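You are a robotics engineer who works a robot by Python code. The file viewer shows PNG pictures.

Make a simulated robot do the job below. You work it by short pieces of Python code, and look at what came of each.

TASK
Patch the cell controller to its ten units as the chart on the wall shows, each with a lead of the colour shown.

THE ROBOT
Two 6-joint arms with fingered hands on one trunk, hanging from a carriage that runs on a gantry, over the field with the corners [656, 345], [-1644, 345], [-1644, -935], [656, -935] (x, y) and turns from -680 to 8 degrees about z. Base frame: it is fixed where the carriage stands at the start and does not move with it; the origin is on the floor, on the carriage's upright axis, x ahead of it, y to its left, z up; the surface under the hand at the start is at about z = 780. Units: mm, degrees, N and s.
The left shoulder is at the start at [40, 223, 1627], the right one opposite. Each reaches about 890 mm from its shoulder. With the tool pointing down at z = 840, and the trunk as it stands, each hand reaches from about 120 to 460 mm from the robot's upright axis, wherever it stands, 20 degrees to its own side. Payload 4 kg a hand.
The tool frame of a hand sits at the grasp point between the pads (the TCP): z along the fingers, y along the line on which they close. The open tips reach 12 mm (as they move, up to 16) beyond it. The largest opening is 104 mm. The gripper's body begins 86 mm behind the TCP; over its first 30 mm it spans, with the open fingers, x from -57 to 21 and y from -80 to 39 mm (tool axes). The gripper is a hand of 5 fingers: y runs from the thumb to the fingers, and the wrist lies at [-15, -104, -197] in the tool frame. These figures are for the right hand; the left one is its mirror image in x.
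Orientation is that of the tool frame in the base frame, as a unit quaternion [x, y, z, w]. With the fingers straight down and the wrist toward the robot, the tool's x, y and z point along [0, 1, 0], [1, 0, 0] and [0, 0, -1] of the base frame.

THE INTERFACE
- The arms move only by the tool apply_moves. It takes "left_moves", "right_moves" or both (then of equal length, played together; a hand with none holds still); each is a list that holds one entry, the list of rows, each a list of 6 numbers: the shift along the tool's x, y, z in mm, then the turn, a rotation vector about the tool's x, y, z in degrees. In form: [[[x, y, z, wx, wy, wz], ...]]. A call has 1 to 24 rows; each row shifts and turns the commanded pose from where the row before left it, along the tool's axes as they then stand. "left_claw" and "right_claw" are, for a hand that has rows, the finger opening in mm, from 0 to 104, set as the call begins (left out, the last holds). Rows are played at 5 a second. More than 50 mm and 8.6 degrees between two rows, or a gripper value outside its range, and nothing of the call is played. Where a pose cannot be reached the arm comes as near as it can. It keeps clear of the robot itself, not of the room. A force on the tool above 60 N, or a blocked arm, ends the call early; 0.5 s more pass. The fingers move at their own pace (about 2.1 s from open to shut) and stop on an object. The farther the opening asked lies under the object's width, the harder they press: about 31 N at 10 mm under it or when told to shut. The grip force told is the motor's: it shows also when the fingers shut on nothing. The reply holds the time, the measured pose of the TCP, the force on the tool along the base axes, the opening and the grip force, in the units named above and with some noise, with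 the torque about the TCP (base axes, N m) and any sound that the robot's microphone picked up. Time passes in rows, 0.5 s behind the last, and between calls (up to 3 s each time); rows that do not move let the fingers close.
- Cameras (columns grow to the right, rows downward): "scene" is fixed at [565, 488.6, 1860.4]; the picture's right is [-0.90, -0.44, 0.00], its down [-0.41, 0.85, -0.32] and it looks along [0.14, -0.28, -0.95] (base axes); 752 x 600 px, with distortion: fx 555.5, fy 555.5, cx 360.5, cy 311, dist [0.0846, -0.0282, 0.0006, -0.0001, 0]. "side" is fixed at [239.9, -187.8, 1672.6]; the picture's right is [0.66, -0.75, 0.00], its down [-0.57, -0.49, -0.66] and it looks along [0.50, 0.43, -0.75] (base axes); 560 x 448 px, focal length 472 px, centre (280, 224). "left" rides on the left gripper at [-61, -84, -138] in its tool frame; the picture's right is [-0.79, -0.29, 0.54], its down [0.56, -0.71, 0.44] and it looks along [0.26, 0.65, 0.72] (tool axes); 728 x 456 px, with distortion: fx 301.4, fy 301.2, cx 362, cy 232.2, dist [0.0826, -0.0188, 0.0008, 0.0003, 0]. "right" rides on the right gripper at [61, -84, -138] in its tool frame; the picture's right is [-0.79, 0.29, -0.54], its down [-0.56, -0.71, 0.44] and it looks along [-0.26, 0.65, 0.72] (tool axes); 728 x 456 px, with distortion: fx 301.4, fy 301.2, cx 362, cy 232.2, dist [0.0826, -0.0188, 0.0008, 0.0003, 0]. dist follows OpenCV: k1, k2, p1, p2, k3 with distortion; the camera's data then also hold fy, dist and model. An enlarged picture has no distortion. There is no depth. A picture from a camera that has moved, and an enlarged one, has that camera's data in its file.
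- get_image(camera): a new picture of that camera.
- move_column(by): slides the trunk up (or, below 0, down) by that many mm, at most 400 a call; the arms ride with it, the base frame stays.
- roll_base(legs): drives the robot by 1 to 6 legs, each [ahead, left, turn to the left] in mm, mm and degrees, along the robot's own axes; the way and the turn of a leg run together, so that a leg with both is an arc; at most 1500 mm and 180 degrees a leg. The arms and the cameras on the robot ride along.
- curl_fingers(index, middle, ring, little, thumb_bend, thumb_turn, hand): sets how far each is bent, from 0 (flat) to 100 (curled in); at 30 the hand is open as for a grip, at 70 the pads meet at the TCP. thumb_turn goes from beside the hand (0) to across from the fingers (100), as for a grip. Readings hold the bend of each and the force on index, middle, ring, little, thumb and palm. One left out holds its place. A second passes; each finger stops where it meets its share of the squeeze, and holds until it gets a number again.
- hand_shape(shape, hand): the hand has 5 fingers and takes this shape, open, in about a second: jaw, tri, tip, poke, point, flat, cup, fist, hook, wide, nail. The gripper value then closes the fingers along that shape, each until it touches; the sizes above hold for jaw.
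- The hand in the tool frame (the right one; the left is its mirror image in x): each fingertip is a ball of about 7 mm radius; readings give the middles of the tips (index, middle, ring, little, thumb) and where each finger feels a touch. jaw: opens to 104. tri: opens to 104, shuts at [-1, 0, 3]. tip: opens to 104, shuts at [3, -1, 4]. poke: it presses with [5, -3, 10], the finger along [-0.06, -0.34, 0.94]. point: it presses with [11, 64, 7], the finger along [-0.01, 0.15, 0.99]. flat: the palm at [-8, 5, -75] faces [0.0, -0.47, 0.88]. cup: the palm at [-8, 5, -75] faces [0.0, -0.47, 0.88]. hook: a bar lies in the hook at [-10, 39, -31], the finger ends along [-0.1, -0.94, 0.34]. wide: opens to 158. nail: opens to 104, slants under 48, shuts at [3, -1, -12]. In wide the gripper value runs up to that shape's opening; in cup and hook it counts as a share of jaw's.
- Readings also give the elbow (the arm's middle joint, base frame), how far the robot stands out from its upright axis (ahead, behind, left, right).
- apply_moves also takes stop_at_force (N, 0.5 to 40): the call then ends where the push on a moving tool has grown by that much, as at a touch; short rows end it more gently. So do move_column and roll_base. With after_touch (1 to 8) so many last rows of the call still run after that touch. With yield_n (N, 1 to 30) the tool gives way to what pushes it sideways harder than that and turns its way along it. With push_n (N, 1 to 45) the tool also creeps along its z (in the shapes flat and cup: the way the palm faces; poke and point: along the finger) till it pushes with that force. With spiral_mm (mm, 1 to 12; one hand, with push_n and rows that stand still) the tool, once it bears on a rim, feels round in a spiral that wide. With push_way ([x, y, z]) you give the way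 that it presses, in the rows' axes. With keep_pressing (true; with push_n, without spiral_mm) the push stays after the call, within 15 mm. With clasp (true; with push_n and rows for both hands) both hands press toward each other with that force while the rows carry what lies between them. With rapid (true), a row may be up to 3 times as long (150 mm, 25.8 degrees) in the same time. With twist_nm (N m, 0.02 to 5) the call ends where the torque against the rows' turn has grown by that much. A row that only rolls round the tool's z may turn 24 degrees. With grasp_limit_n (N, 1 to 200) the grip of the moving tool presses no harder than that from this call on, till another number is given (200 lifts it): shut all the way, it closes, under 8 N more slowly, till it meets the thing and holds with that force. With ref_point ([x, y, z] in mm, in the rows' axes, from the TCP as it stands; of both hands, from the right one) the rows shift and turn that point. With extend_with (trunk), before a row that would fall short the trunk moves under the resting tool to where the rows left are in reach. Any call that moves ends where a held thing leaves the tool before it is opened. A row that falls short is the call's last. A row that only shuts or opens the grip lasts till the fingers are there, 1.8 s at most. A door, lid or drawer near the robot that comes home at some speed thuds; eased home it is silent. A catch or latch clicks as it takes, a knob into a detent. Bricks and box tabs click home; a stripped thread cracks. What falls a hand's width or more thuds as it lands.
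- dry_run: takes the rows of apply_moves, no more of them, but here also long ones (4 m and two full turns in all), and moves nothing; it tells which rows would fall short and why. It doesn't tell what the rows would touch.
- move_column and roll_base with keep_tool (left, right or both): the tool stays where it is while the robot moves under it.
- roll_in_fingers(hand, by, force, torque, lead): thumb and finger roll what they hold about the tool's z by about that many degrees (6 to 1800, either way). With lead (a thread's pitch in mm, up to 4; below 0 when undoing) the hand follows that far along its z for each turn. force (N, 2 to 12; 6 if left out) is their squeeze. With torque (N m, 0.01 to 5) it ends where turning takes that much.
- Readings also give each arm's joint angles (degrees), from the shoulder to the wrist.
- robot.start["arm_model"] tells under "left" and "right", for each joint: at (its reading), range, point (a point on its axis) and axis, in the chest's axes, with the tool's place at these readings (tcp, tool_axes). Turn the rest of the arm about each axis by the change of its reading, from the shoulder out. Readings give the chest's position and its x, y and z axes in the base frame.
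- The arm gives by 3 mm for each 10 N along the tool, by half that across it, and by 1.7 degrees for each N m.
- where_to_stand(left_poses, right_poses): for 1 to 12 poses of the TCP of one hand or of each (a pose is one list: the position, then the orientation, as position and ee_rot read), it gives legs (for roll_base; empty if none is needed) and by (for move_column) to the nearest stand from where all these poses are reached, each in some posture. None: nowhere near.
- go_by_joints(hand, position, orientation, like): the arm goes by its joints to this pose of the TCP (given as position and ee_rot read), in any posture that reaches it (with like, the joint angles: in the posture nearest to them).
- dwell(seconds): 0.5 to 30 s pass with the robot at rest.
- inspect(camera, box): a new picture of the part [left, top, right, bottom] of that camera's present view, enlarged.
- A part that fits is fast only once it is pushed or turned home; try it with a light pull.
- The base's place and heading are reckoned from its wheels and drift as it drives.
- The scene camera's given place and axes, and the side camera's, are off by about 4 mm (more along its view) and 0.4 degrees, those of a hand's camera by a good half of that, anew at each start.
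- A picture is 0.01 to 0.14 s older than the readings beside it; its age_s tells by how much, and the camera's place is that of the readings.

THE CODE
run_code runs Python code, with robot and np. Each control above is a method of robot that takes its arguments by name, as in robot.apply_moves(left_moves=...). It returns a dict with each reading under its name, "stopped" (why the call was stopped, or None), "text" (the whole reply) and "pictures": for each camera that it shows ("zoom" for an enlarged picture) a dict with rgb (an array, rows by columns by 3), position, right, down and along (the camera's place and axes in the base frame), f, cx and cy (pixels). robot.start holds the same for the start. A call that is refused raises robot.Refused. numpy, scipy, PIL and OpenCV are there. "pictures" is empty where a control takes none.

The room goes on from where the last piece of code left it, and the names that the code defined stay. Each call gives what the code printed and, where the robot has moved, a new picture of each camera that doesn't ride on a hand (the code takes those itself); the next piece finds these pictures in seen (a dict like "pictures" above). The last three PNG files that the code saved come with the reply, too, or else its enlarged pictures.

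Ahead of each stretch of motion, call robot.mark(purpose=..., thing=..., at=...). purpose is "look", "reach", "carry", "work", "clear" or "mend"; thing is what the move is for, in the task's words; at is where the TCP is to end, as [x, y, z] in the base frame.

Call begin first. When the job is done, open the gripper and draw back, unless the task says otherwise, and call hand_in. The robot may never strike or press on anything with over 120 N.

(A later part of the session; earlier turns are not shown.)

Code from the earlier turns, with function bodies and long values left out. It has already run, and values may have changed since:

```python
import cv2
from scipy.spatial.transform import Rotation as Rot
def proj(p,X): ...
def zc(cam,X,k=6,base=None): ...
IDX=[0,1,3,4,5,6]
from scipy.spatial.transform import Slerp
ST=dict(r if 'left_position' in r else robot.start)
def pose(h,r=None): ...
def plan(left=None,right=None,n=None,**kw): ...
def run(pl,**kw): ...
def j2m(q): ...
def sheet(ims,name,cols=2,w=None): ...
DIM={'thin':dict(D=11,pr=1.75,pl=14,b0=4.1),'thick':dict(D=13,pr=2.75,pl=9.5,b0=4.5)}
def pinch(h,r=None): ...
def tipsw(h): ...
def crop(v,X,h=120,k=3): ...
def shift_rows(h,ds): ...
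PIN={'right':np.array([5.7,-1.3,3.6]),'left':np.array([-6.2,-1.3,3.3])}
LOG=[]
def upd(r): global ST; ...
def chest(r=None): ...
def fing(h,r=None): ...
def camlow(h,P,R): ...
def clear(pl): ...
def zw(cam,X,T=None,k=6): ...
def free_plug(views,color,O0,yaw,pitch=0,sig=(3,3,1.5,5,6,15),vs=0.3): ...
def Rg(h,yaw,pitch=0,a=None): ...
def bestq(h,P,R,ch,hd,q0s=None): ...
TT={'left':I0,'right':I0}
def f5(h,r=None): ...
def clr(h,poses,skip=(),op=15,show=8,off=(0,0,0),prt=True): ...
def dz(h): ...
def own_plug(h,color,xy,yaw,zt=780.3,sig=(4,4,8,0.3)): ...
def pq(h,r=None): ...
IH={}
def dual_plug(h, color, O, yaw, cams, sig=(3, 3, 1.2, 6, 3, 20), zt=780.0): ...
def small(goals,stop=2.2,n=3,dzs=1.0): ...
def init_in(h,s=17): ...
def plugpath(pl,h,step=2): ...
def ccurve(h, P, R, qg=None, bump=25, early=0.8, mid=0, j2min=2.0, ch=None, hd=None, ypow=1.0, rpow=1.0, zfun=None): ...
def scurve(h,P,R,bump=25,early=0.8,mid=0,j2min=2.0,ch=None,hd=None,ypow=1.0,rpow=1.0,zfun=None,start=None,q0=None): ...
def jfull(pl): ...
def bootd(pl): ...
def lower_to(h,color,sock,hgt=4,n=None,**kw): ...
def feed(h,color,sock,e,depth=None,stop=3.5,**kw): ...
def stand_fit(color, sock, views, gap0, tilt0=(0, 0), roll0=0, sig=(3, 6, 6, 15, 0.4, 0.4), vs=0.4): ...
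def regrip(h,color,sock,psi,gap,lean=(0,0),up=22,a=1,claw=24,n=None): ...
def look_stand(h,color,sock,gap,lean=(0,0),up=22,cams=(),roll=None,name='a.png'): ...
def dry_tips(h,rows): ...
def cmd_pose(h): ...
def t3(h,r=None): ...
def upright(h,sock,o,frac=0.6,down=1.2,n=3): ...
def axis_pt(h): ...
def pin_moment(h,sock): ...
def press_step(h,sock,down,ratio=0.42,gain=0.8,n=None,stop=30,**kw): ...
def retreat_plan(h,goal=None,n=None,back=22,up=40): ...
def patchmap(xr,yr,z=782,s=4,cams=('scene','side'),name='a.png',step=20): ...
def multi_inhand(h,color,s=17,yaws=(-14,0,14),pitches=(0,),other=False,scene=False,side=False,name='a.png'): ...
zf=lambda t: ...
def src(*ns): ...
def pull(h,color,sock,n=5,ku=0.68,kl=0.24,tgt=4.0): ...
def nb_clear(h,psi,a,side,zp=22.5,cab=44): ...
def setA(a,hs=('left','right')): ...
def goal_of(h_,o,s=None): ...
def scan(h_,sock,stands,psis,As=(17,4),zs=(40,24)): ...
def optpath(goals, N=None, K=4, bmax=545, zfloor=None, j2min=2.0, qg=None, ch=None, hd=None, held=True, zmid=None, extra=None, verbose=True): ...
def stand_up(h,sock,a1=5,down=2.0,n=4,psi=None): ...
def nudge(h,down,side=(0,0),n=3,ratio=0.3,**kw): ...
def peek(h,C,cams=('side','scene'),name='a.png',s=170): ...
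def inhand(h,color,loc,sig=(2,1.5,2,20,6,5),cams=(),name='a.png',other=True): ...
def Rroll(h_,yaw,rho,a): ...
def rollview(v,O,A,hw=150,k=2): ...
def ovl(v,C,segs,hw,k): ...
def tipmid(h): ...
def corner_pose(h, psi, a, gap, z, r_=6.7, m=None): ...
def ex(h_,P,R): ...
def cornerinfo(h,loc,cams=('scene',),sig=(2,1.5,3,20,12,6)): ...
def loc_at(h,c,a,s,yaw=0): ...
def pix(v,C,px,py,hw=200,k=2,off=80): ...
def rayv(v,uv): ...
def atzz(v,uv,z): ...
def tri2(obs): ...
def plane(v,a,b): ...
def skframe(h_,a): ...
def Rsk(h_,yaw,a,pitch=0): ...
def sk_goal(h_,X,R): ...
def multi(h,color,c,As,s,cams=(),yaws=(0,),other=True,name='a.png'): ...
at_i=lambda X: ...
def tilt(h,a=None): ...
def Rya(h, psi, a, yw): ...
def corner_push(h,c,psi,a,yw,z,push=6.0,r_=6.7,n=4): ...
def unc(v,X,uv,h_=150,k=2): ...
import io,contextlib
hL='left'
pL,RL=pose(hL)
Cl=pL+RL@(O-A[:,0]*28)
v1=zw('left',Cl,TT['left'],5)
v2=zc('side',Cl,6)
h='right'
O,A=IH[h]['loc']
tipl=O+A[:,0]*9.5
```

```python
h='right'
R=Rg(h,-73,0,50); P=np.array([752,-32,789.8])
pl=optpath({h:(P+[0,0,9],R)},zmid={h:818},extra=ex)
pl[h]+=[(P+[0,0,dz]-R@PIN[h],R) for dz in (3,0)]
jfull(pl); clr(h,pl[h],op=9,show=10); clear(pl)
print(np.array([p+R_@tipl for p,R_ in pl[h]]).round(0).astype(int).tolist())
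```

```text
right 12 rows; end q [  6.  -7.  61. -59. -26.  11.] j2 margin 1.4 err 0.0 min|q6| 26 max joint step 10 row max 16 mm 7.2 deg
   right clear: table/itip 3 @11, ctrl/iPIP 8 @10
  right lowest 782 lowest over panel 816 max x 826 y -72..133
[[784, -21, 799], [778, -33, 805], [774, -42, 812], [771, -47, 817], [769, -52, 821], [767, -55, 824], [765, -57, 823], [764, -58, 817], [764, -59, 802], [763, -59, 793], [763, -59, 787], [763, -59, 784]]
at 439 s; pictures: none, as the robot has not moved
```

```python
h='right'
pl[h][-1]=(pl[h][-1][0]+[0,0,-0.8],pl[h][-1][1])
robot.mark(purpose='mend',thing='red plug, set it down to take it by the boot',at=[float(v) for v in pl[h][-1][0]])
r=run(pl); f5(h); t3(h)
r=upd(robot.curl_fingers(index=62,middle=60,thumb_bend=63,thumb_turn=95.4,hand='right')); f5(h); t3(h); pq('left')
C=pinch(h)*[1,1,0]+[0,0,787]
vs=peek(h,C,s=190)
```

```text
right t 441.7 w 1.8 ff [5.3, 8.6, 0.0, 0.0, 11.0, 0.0] F [-0.5, 0.1, -0.3] grip pt [755.4 -39.1 795. ] []
   tips [[5.8, 3.3, 2.7], [-10.3, 9.5, 4.4], [1.4, -6.9, 2.6]] touch [[2.8, 1.7, 1.7], [-8.4, 6.1, 5.2], [0.1, -4.4, 2.5]] tq [-0.02, 0.0, 0.0]
  right t 443.0 w 18.3 ff [0.0, 0.0, 0.1, 0.1, 0.0, 0.0] F [0.1, 0.4, 1.5] grip pt [755.7 -39.  795.1] []
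   tips [[7.0, 16.0, 4.4], [-11.0, 18.8, 3.7], [5.9, -18.9, 3.4]] touch [None, None, None] tq [0.01, -0.02, 0.01]
  left t 443.0 w 8.0 ff 7.7 7.5 F [0.2, 0.5, -0.5] tips [[-6.1, 11.8, 3.7], [-6.1, -10.8, 5.2]]  I off(up-side,axial) [-0.1  0.6] T off(up-side,axial) [-0.4 -1.4] pinch [743.8 297.3 924.5]
at 443 s; pictures: scene, side, a.png
```

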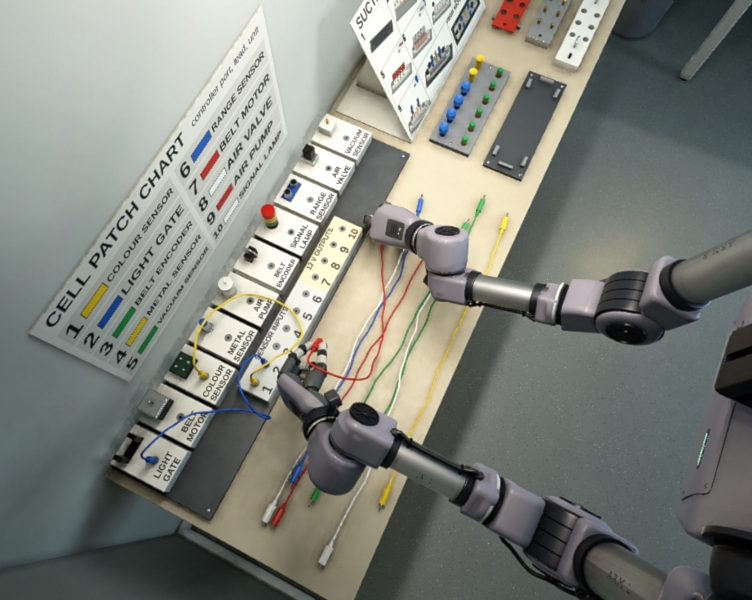

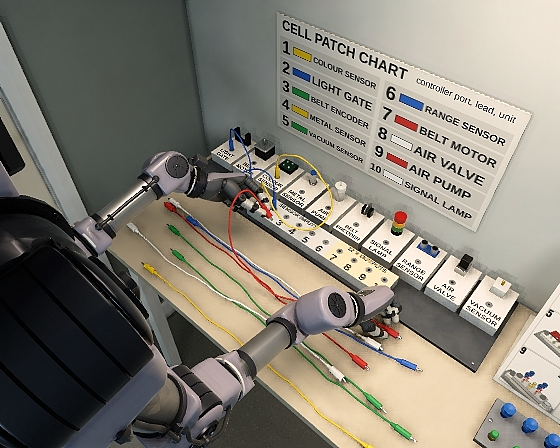

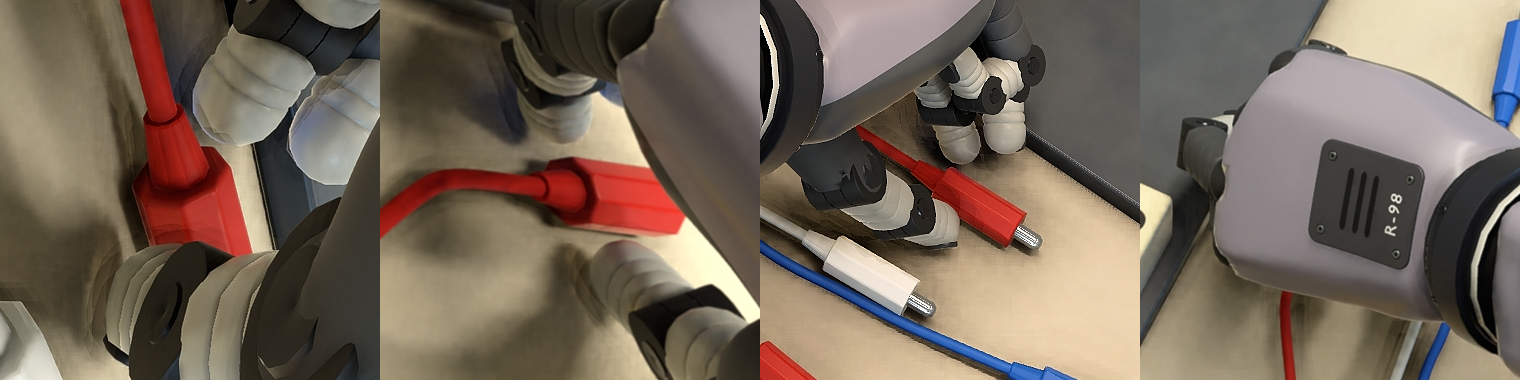

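```python
h='right'
res=[]
for yaw in (-65,-75,-85):
    with contextlib.redirect_stdout(io.StringIO()) as f: o=free_plug(vs[:3],'red',[760,-61,786.8],yaw,0,sig=(4,4,0.5,6,1,15))
    res.append((sum(q[0] for q in o['q']),o,f.getvalue()))
res.sort(key=lambda t:-t[0]); 
for s_,o,t in res: print(s_,t.strip())
o=res[0][1]; sheet(o['ov'],'a.png',3)
B=o['O']-o['A'][:,0]*35.5; print('boot point',B,'pinch',pinch(h),'tips',tipsw(h)); OP=o
```

```text
150 red front [755.11 -60.35 785.89] yaw -86.2 pitch 0.2 roll -2.2 sd [0.25 0.23 0.18 0.36 0.36 1.79] [(68, 150), (36, 87), (46, 83)]
135 red front [755.17 -60.29 785.9 ] yaw -86.2 pitch 0.2 roll 0.2 sd [0.28 0.24 0.21 0.43 0.43 1.7 ] [(61, 150), (34, 86), (40, 83)]
133 red front [755.18 -60.29 785.85] yaw -85.9 pitch 0.4 roll -1.7 sd [0.28 0.24 0.21 0.44 0.43 1.68] [(61, 149), (34, 86), (38, 83)]
boot point [752.75 -24.93 786.04] pinch [753.21 -33.47 789.95] tips [[769.5, -27.7, 789.0], [736.4, -38.6, 789.4]]
at 443 s; pictures: a.png
```

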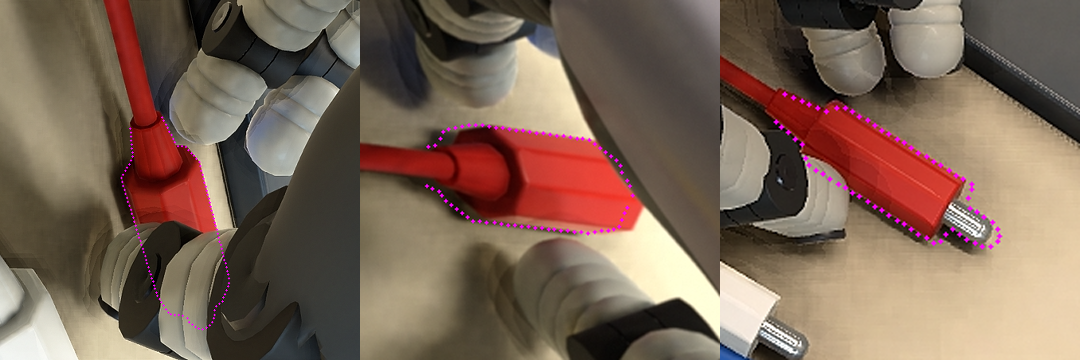

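```python
h='right'
best=None
for yw in (-86,-80):
    o=own_plug(h,'red',(755.1,-60.3),yw,sig=(3,3,4,0.3))
    if best is None or o['q'][0][0]>best['q'][0][0]: best=o
o=best; B=o['O']-o['A'][:,0]*35.5; print('boot',B); OP=o
o2=free_plug([vs[2]],'red',[755,-60.3,786.8],-86,0,sig=(4,4,0.2,5,0.3,15))
sheet(o['ov']+o2['ov'],'a.png',3)
for yaw in (-86,-82,-78):
    R=Rg(h,yaw,0,30); P=np.r_[B[:2],788.5]; q=bestq(h,P,R,*chest()); print(yaw,np.round(q[0][IDX]),round(j2m(q[0]),1),camlow(h,P,R)); clr(h,[(P-R@PIN[h],R)],op=19,show=10)
```

```text
right own view: front [753.94 -57.49 786.7 ] mid [752.87 -40.53] yaw -86.4 sd [0.4  0.33 0.45 0.22] [(56, 152)]
right own view: front [754.05 -57.48 786.69] mid [752.91 -40.52] yaw -86.1 sd [0.47 0.34 0.58 0.24] [(52, 152)]
boot [751.7  -22.07 786.7 ]
red front [755.42 -58.5  786.8 ] yaw -86.6 pitch 0.0 roll -6.9 sd [0.18 0.22 0.2  0.41 0.3  3.05] [(67, 83)]
-86 [  16.   -9.   34. -105.  -48.   53.] 1.9 (array([646.04, 126.69, 811.32]), np.float64(796.6306730105233))
   right clear: ctrl/iPIP -1 @0, table/ttip 1 @0, plate/iDIP 2 @0, L3r/tIP 9 @0
-82 [  13.   -9.   38. -107.  -43.   51.] 2.6 (array([635.93, 118.96, 811.32]), np.float64(796.6306730105233))
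   right clear: table/ttip 1 @0, ctrl/iPIP 2 @0, plate/iPIP 3 @0, L3r/tIP 7 @0
-78 [  11.   -8.   42. -108.  -39.   50.] 3.5 (array([626.37, 110.54, 811.32]), np.float64(796.6306730105233))
   right clear: table/ttip 1 @0, plate/iPIP 4 @0, ctrl/iPIP 4 @0, L3r/tIP 6 @0
at 443 s; pictures: a.png
```

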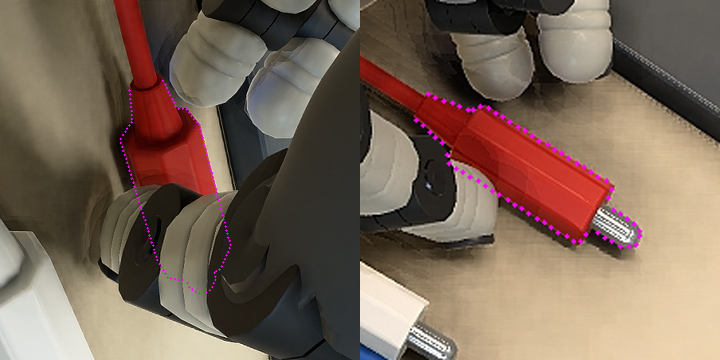

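```python
h='right'
for a in (30,34,38):
    R=Rg(h,-77,0,a); P=np.r_[B[:2],788.5]; clr(h,[(P-R@PIN[h],R)],op=19,show=10)
setA(34,('right',)); R=Rg(h,-77,0)
m=tipmid(h); print(m,PIN[h])
P=np.r_[B[:2],787.8]-R@(np.array([6.0,m[1],3.7])-PIN[h])
pl=plan(right=[((pinch(h)+P)/2+[0,0,1.5],Slerp([0,1],Rot.from_matrix(np.array([pose(h)[1],R])))(0.5).as_matrix()),(P,R)],n=5)
jfull(pl); clr(h,pl[h],op=19,show=8)
robot.mark(purpose='reach',thing='red plug, by its boot',at=[float(v) for v in pl[h][-1][0]])
r=run(pl); fing(h)
o=own_plug(h,'red',OP['O'][:2],OP['yaw'],sig=(2,2,3,0.3)); B=o['O']-o['A'][:,0]*35.5; print('boot',B,'tips mid',np.mean(tipsw(h),axis=0)); sheet(o['ov']+[crop(zc('side',B,6),B,180,1)],'a.png',2)
```

```text
right clear: table/ttip 1 @0, plate/iPIP 4 @0, ctrl/iPIP 5 @0, L3r/tIP 6 @0
   right clear: table/ttip 1 @0, ctrl/iPIP 5 @0, plate/iDIP 5 @0, L3r/tIP 6 @0
   right clear: table/ttip 1 @0, ctrl/iPIP 4 @0, plate/iDIP 6 @0, L3r/tIP 7 @0
[ 6.45 -1.45  3.9 ] [ 5.7 -1.3  3.6]
  right 5 rows; end q [   9.   -8.   46. -102.  -35.   46.] j2 margin 3.7 err 0.0 min|q6| 26 max joint step 12 row max 4 mm 4.1 deg
   right clear: table/ttip 1 @4, ctrl/iPIP 4 @2, plate/iDIP 5 @4, L3r/tIP 6 @4
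  right bend [62.0, 62.0, 100.0, 100.0, 63.0, 97.0] tips [7.1, 16.4, 3.8] [5.9, -18.9, 3.4] ff 0.0 0.1 w 19.8 grip 4.4 F [-3.3, -6.5, 5.6] touch [[-4.3, 48.6, -30.7]] tipsw [[769.7, -19.6, 790.4], [735.6, -28.7, 790.5]] 
right own view: front [755.58 -59.88 787.4 ] mid [754.51 -42.91] yaw -86.4 sd [0.94 0.69 1.65 0.22] [(33, 124)]
boot [753.34 -24.45 787.4 ] tips mid [752.65 -24.15 790.45]
at 445 s; pictures: scene, side, a.png
```

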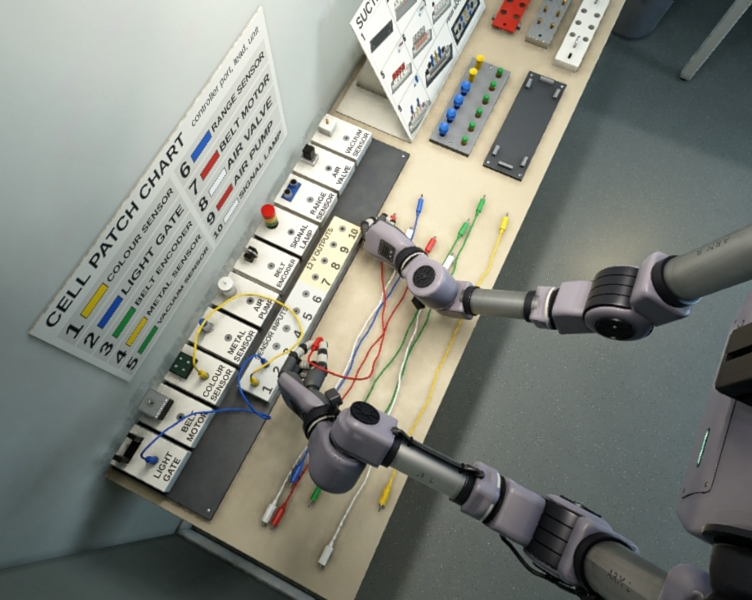

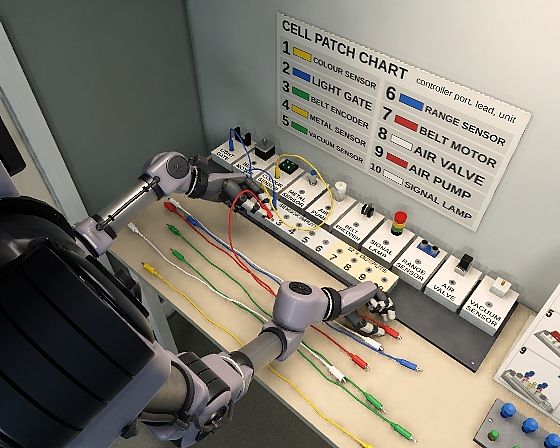

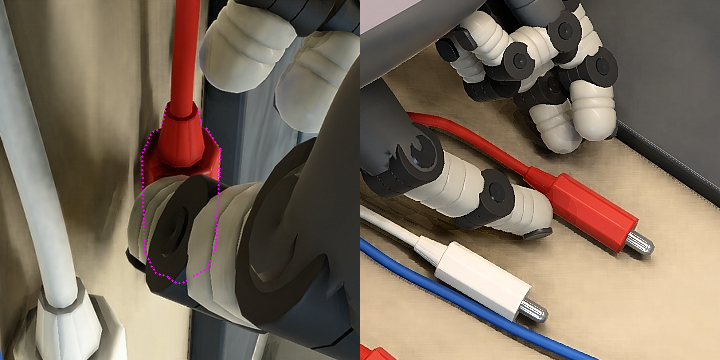

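```python
h='right'
r=upd(robot.curl_fingers(middle=93,hand='right')); fing(h); print(r['right_finger forces'],r['right_touch'])
o=own_plug(h,'red',OP['O'][:2],OP['yaw'],sig=(2,2,3,0.3)); B=o['O']-o['A'][:,0]*35.5; print('boot',B,'tips mid',np.mean(tipsw(h),axis=0)); sheet(o['ov']+[crop(zc('side',B,6),B,180,1)],'a.png',2)
```

```text
right bend [62.0, 62.0, 100.0, 100.0, 63.0, 97.0] tips [7.1, 16.4, 3.8] [5.9, -18.9, 3.4] ff 0.0 0.0 w 19.8 grip 4.5 F [-1.2, -5.6, 6.4] touch [[-3.6, 48.6, -30.0]] tipsw [[769.2, -19.1, 791.4], [735.1, -28.2, 791.5]] 
[0.0, 8.3, 0.0, 0.0, 0.0, 0.1] [None, [-3.6, 48.6, -30.0], None, None, None]
right own view: front [753.19 -59.78 787.09] mid [753.44 -42.78] yaw -90.8 sd [0.56 0.71 0.54 0.23] [(34, 134)]
boot [753.71 -24.29 787.09] tips mid [752.15 -23.65 791.45]
at 446 s; pictures: scene, side, a.png
```

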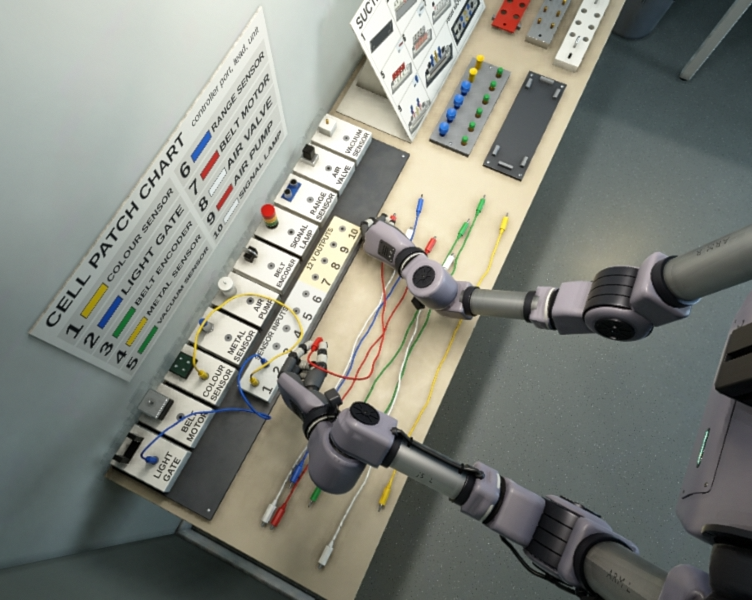

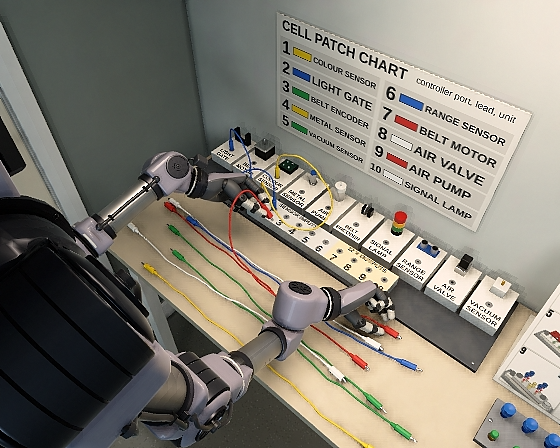

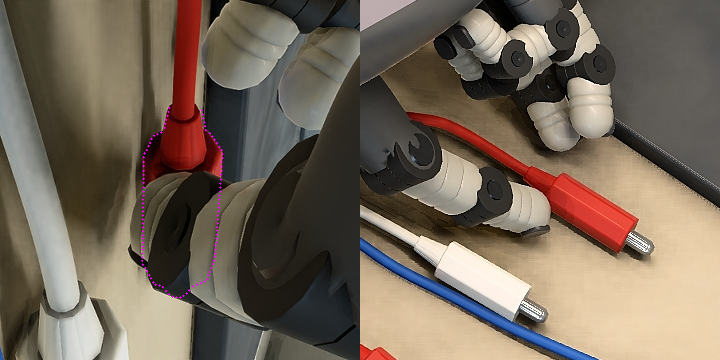

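```python
h='right'
p,R=pose(h); print((p+R@np.array([-3.6,48.6,-30])).round(1))
robot.mark(purpose='mend',thing='ease knuckle off the controller corner',at=[float(v) for v in p+[0,-4,0]])
r=upd(robot.apply_moves(right_moves=shift_rows(h,[[0,-3,2],[0,-2.5,1]]))); fing(h); print(r['right_finger forces'],r['right_touch'])
if r['right_bend'][1]<85:
    r=upd(robot.curl_fingers(middle=93,hand='right')); fing(h); print(r['right_finger forces'],r['right_touch'])
o=own_plug(h,'red',OP['O'][:2],OP['yaw'],sig=(2,2,2,0.3)); B=o['O']-o['A'][:,0]*35.5; print('boot',B,'tips mid',np.mean(tipsw(h),axis=0)); sheet(o['ov']+[crop(zc('side',B,6),B,180,1)],'a.png',2)
```

```text
[794.2  10.  820. ]
  right bend [62.0, 62.0, 100.0, 100.0, 63.0, 97.0] tips [7.1, 16.4, 3.8] [5.9, -18.9, 3.4] ff 0.0 0.0 w 19.8 grip 1.5 F [-0.8, 0.2, 2.3] touch [[-4.3, 48.8, -29.7]] tipsw [[770.5, -18.8, 792.1], [736.4, -28.0, 792.5]] 
[0.0, 2.5, 0.0, 0.0, 0.0, 0.0] [None, [-4.3, 48.8, -29.7], None, None, None]
  right bend [62.0, 69.0, 100.0, 100.0, 63.0, 97.0] tips [7.1, 16.4, 3.8] [5.9, -18.9, 3.4] ff 0.0 0.1 w 19.6 grip 0.0 F [-0.1, -0.2, -0.2] touch [] tipsw [[767.9, -20.9, 788.9], [733.8, -30.3, 789.5]] 
Traceback (most recent call last):
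  File "code297", line 6, in <module>
    r=upd(robot.curl_fingers(middle=93,hand='right')); fing(h); print(r['right_finger forces'],r['right_touch'])
                                                                                               ~^^^^^^^^^^^^^^^
KeyError: 'right_touch'
at 447 s; pictures: scene, side
```

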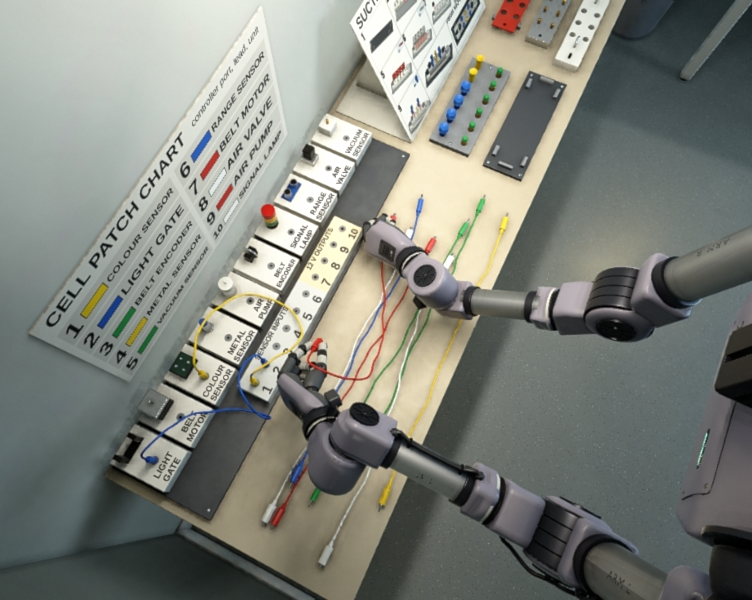

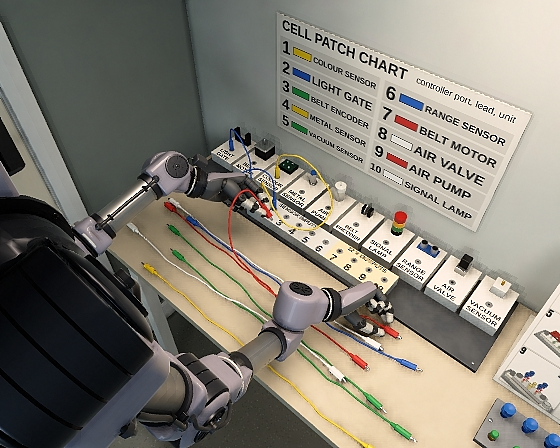

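```python
h='right'
r=upd(robot.dwell(seconds=0.5)); fing(h); print(r['right_fingertips'])
o=own_plug(h,'red',OP['O'][:2],OP['yaw'],sig=(2,2,2,0.3)); B=o['O']-o['A'][:,0]*35.5; print('boot',B,'tips mid',np.mean(tipsw(h),axis=0))
v=zw(h,B,TT[h],4); im=v['rgb'].copy()
p,R=pose(h)
for X in [B,o['O']-o['A'][:,0]*30,o['O']-o['A'][:,0]*40]+[p+R@np.array(ST['right_fingertips'][i]) for i in (0,4)]:
    cv2.circle(im,tuple(int(round(u)) for u in proj(v,X)),4,(0,255,0),1)
v['rgb']=im
sheet(o['ov']+[crop(v,B,180,1),crop(zc('side',B,6),B,180,1)],'a.png',3)
```

```text
right bend [62.0, 69.0, 100.0, 100.0, 63.0, 97.0] tips [7.1, 16.4, 3.8] [5.9, -18.9, 3.4] ff 0.0 0.0 w 19.6 grip 0.0 F [-0.7, -0.2, -0.4] touch [] tipsw [[768.0, -20.8, 789.0], [733.9, -30.2, 789.6]] 
[[7.1, 16.4, 3.8], [-9.1, 11.3, 1.3], [-26.4, -4.8, -66.6], [-42.9, -6.5, -70.7], [5.9, -18.9, 3.4]]
right own view: front [755.58 -58.34 786.96] mid [754.38 -41.38] yaw -85.9 sd [0.78 0.61 1.1  0.18] [(38, 127)]
boot [753.07 -22.93 786.96] tips mid [750.95 -25.5  789.3 ]
at 448 s; pictures: scene, side, a.png
```

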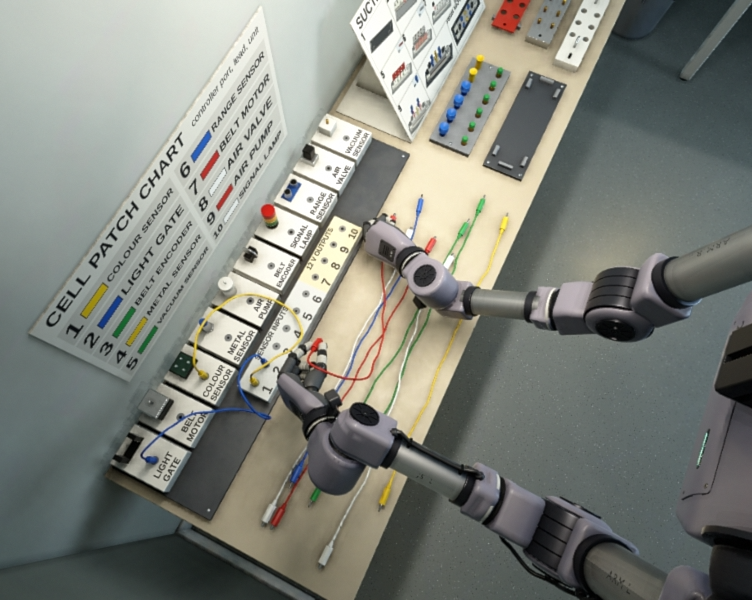

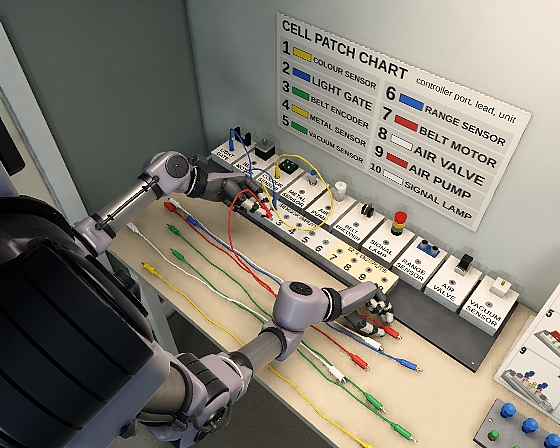

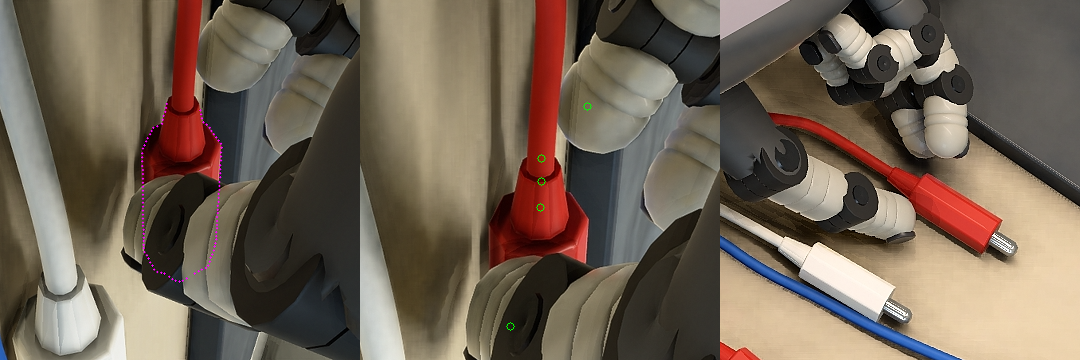

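```python
h='right'
p,R=pose(h); d=np.array([752.4,-22.6,787.5])-np.mean(tipsw(h),axis=0); print(d)
robot.mark(purpose='reach',thing='red plug, by its boot',at=[float(v) for v in p+d])
r=upd(robot.apply_moves(right_moves=shift_rows(h,[d*[0.6,0.6,0.3],d*[0.4,0.4,0.4],d*[0,0,0.3]]),stop_at_force=2.2,grasp_limit_n=200)); fing(h); print(r['right_finger forces'])
o=own_plug(h,'red',OP['O'][:2],OP['yaw'],sig=(2,2,2,0.3)); B=o['O']-o['A'][:,0]*35.5; print('boot',B,'tips mid',np.mean(tipsw(h),axis=0))
sheet(o['ov']+[crop(zc('side',B,6),B,180,1)],'a.png',3)
```

```text
[ 1.45  2.9  -1.8 ]
  right bend [62.0, 70.0, 100.0, 100.0, 63.0, 97.0] tips [7.1, 16.4, 3.8] [5.9, -18.9, 3.4] ff 0.0 0.0 w 19.6 grip 0.3 F [-0.4, 0.2, 0.6] touch [[-6.4, 48.0, -30.0]] tipsw [[769.9, -18.9, 789.5], [735.8, -28.3, 790.1]] stopped in row 3 (right hand): the force on the tool changed by as much as was asked; the commanded pose now lies on the row's line, as far along as the tool got
[0.0, 0.8, 0.0, 0.0, 0.0, 0.1]
right own view: front [755.59 -57.51 787.13] mid [755.56 -40.51] yaw -89.9 sd [0.55 0.68 0.53 0.21] [(31, 134)]
boot [755.53 -22.01 787.13] tips mid [752.85 -23.6  789.8 ]
at 449 s; pictures: scene, side, a.png
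```

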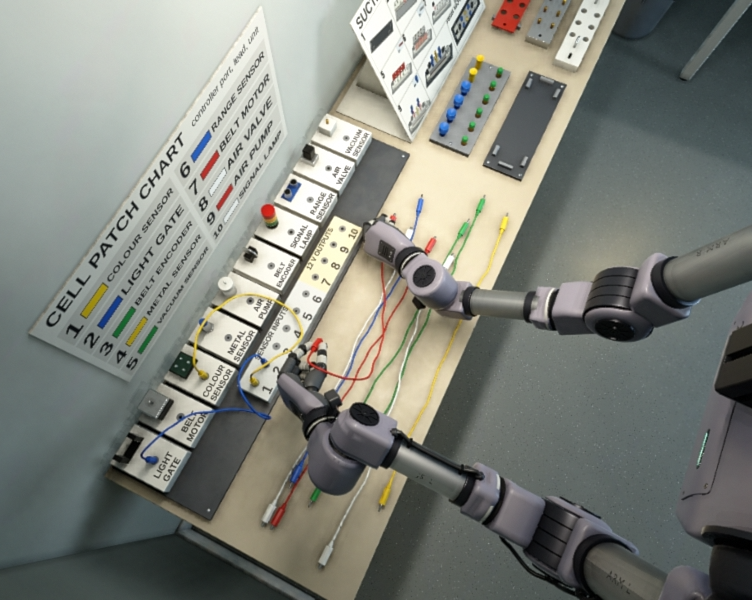

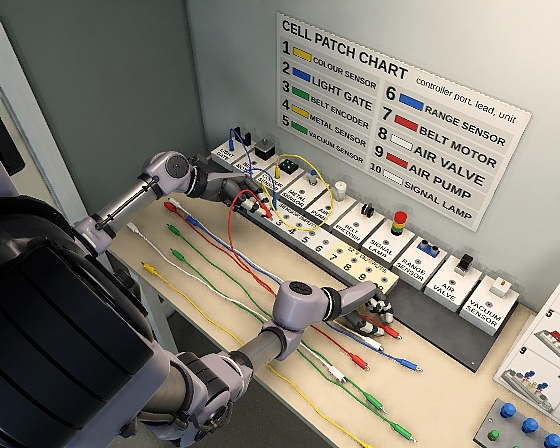

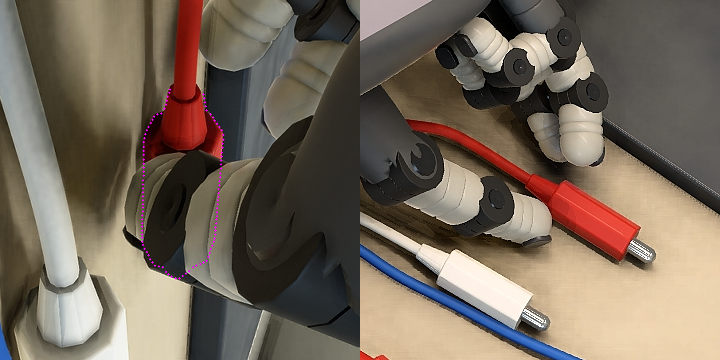

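```python
h='right'
r=upd(robot.curl_fingers(middle=93,hand='right')); fing(h); print(r['right_finger forces'])
if r['right_bend'][1]>85:
    p,R=pose(h); d=np.array([752.8,-22.6,787.5])-np.mean(tipsw(h),axis=0); print(d)
    r=upd(robot.apply_moves(right_moves=shift_rows(h,[d*[0.6,0.6,0.3],d*[0.4,0.4,0.4],d*[0,0,0.3]]),stop_at_force=2.2)); fing(h); print(r['right_finger forces'])
o=own_plug(h,'red',OP['O'][:2],OP['yaw'],sig=(2,2,1,0.3)); B=o['O']-o['A'][:,0]*35.5; print('boot',B,'tips mid',np.mean(tipsw(h),axis=0))
sheet(o['ov']+[crop(zc('side',B,6),B,180,1)],'a.png',3)
```

```text
right bend [62.0, 76.0, 100.0, 100.0, 63.0, 97.0] tips [7.1, 16.4, 3.8] [6.7, -17.1, 2.3] ff 0.1 0.0 w 19.5 grip 0.1 F [0.0, 1.1, 0.1] touch [] tipsw [[770.1, -18.6, 789.6], [737.4, -26.2, 790.2]] 
[0.1, 0.1, 0.0, 0.0, 0.0, 0.1]
right own view: front [756.94 -58.13 787.04] mid [755.93 -41.16] yaw -86.6 sd [0.59 0.73 0.49 0.23] [(23, 126)]
boot [754.82 -22.69 787.04] tips mid [753.75 -22.4  789.9 ]
at 450 s; pictures: scene, side, a.png
```

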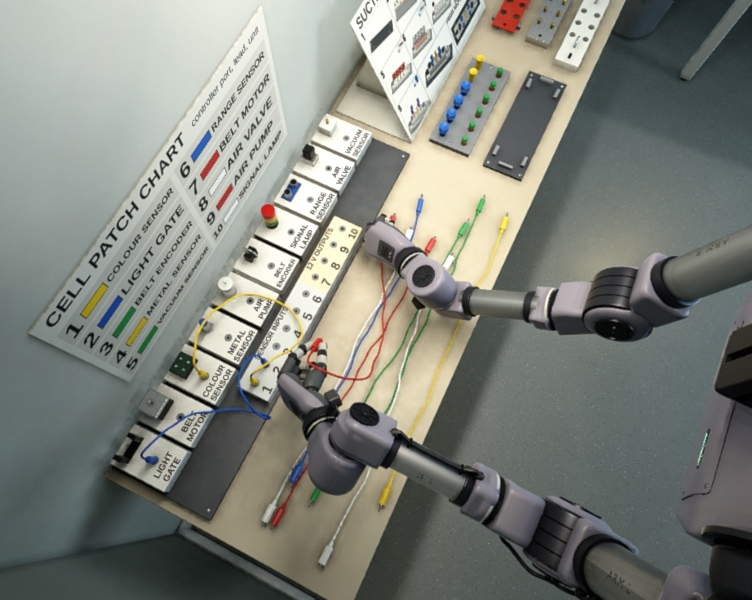

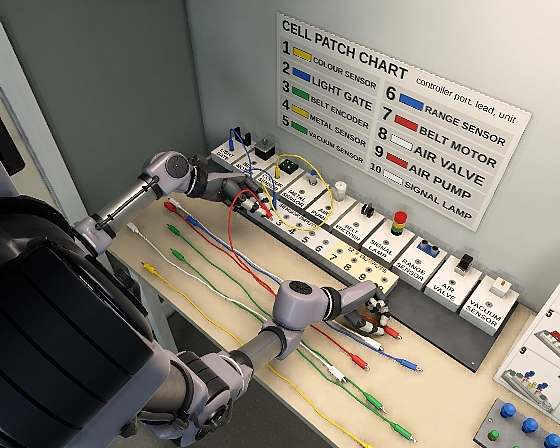

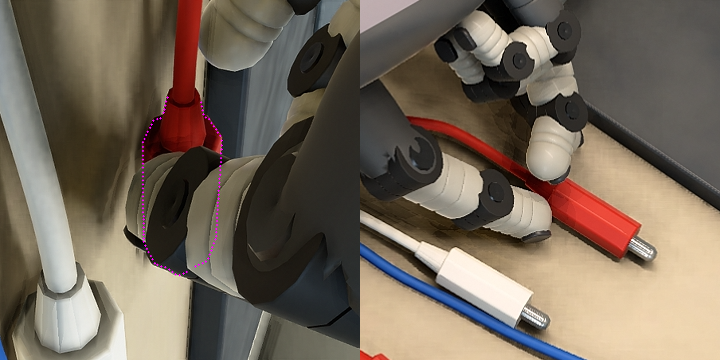

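```python
h='right'
r=upd(robot.curl_fingers(middle=93,hand='right')); fing(h); print(r['right_finger forces'],r['right_fingertips'][1])
if r['right_bend'][1]>80:
    p,R=pose(h); d=np.array([753.4,-22.4,787.4])-np.mean(tipsw(h),axis=0); print(d)
    r=upd(robot.apply_moves(right_moves=shift_rows(h,[d/3]*3),stop_at_force=2.2)); fing(h); print(r['right_finger forces'])
o=own_plug(h,'red',OP['O'][:2],OP['yaw'],sig=(2,2,1,0.3)); B=o['O']-o['A'][:,0]*35.5; print('boot',B,'tips mid',np.mean(tipsw(h),axis=0))
sheet(o['ov']+[crop(zc('side',B,6),B,180,1)],'a.png',3)
```

```text
right bend [62.0, 88.0, 100.0, 100.0, 63.0, 97.0] tips [7.1, 16.4, 3.8] [6.2, -17.8, 2.7] ff 0.0 0.1 w 19.8 grip 0.1 F [0.1, 0.0, 1.0] touch [] tipsw [[770.1, -18.7, 789.5], [736.9, -27.1, 790.3]] 
[0.0, 0.0, 0.1, 0.0, 0.1, 0.1] [-10.4, -16.7, -34.1]
[-0.1  0.5 -2.5]
  right bend [62.0, 93.0, 100.0, 100.0, 63.0, 97.0] tips [7.1, 16.4, 3.8] [6.2, -17.8, 2.7] ff 1.1 0.7 w 19.8 grip 0.4 F [0.0, 0.4, 2.0] touch [[11.6, 18.2, 11.5], [10.2, -21.0, 12.1]] tipsw [[770.4, -17.1, 787.3], [737.2, -25.5, 788.0]] 
[1.1, 0.1, 0.0, 0.1, 0.7, 0.0]
right own view: front [756.07 -58.82 787.08] mid [754.94 -41.85] yaw -86.2 sd [0.6  0.71 0.52 0.2 ] [(25, 123)]
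boot [753.72 -23.39 787.08] tips mid [753.8  -21.3  787.65]
at 452 s; pictures: scene, side, a.png
```

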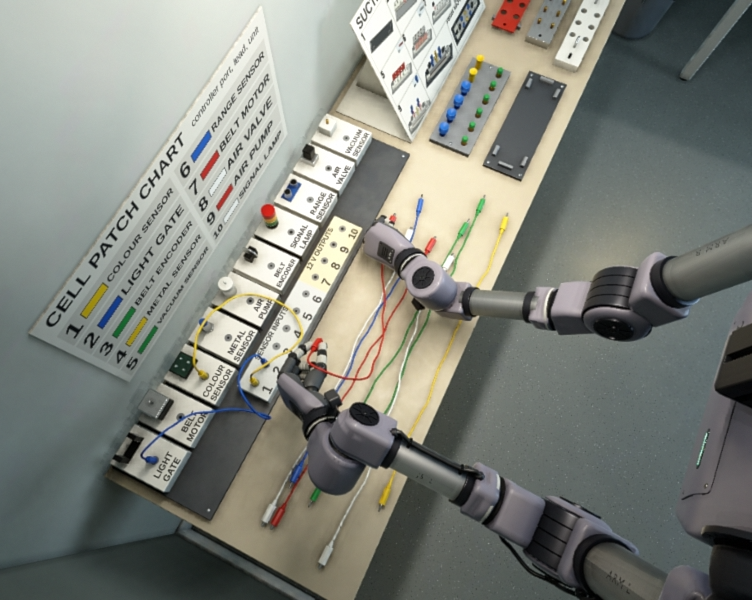

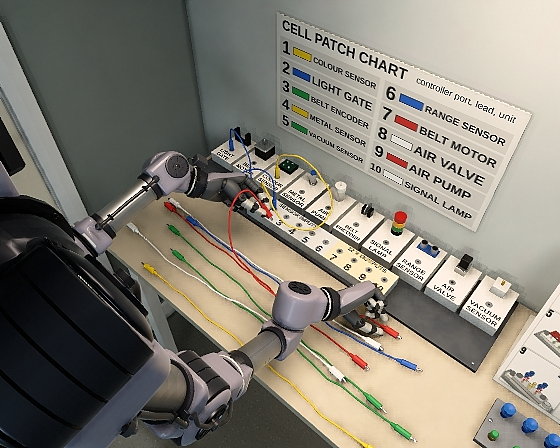

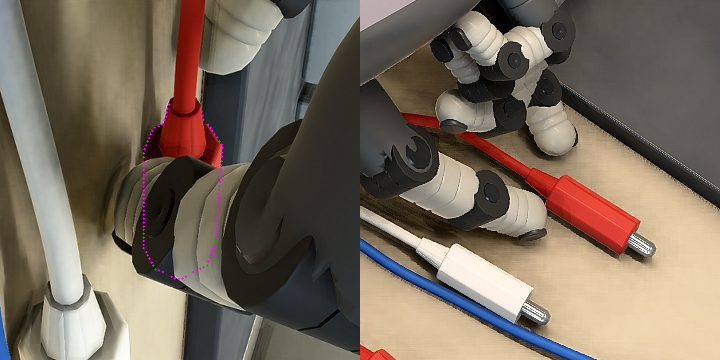

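```python
h='right'
r=upd(robot.apply_moves(right_moves=shift_rows(h,[[0,-1.6,0.8]]))); fing(h)
r=upd(robot.curl_fingers(index=71.8,thumb_bend=71.4,hand='right')); pq(h); tilt(h); print(r['right_bend'])
C=pinch(h); vs=peek(h,C,cams=('side',),s=190)
```

```text
right bend [60.0, 93.0, 100.0, 100.0, 63.0, 97.0] tips [6.6, 19.7, 4.6] [6.3, -18.0, 4.1] ff 0.5 1.5 w 22.3 grip 1.4 F [1.2, 0.6, 2.4] touch [[11.2, 20.4, 13.4], [9.4, -22.0, 12.8]] tipsw [[773.6, -19.1, 788.4], [737.1, -28.5, 788.3]] 
  right t 454.2 w 0.0 ff 7.6 9.2 F [0.4, 0.4, 5.4] tips [[5.4, 1.1, 0.3], [7.4, -9.3, 3.8]]  I off(up-side,axial) [-7.   4.1] T off(up-side,axial) [-5.4  3.3] pinch [754.4 -23.1 790.4]  
   outward tilt: index 61 thumb 70
[72.0, 93.0, 100.0, 100.0, 70.0, 96.0]
at 454 s; pictures: scene, side, a.png
```

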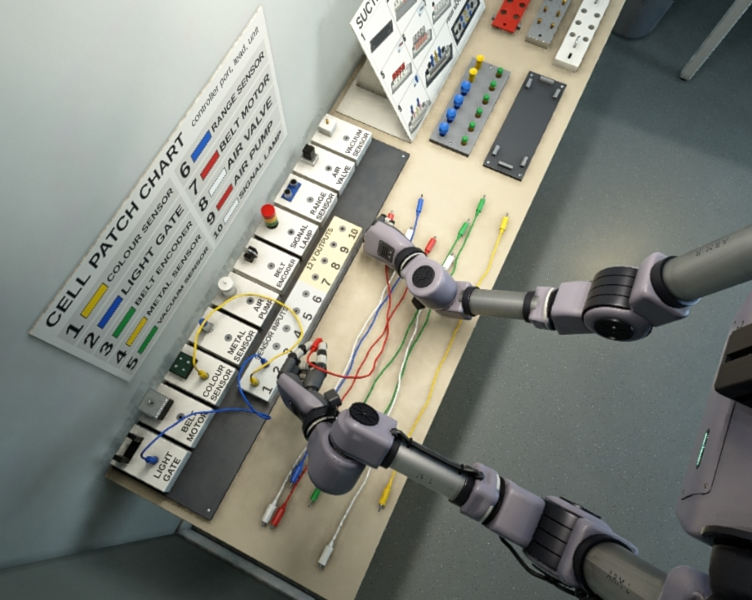

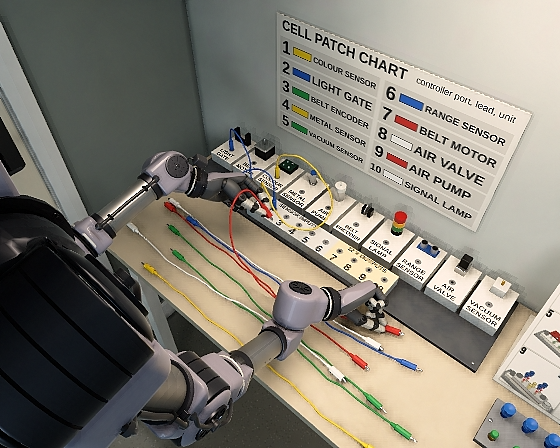

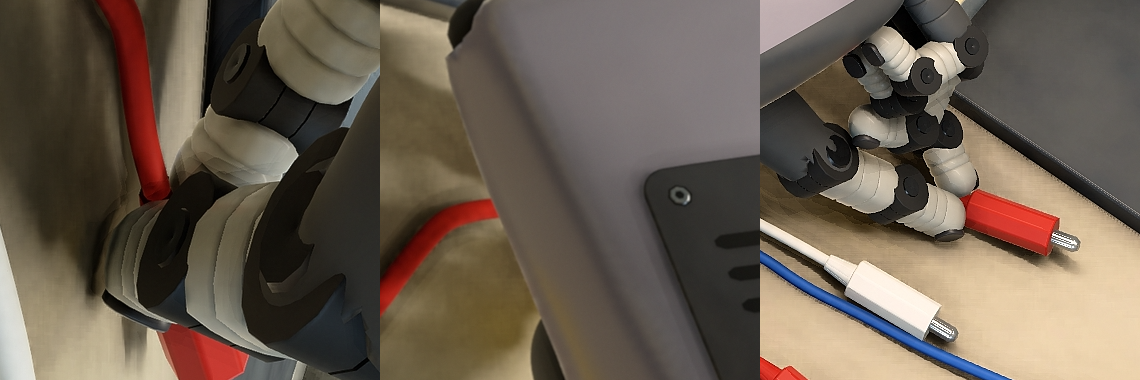

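```python
h='right'
print(ST['right_touch'],ST['right_finger forces'],ST['right_ft_torque'])
with contextlib.redirect_stdout(io.StringIO()) as f: pass
o=free_plug([vs[2],vs[0]],'red',[758,-57,790],-80,-8,sig=(3,3,3,6,6,15))
print('boot',o['O']-o['A'][:,0]*35.5,'rear',o['O']-o['A'][:,0]*30,tipsw(h))
sheet([crop(vs[2],C,110,3),crop(vs[0],C,165,2)]+o['ov'],'a.png',2)
```

```text
[[8.9, 0.4, 7.6], None, None, None, [10.0, -8.9, 9.6]] [7.6, 0.1, 0.0, 0.0, 9.2, 0.0] [-0.04, 0.03, 0.02]
red front [760.07 -59.97 794.18] yaw -78.2 pitch -10.3 roll 8.0 sd [0.24 0.22 0.29 0.76 0.59 1.85] [(56, 83), (24, 115)]
boot [752.96 -25.77 787.85] rear [754.06 -31.07 788.83] [[756.1, -20.0, 792.6], [746.5, -24.3, 788.7]]
at 454 s; pictures: a.png
```

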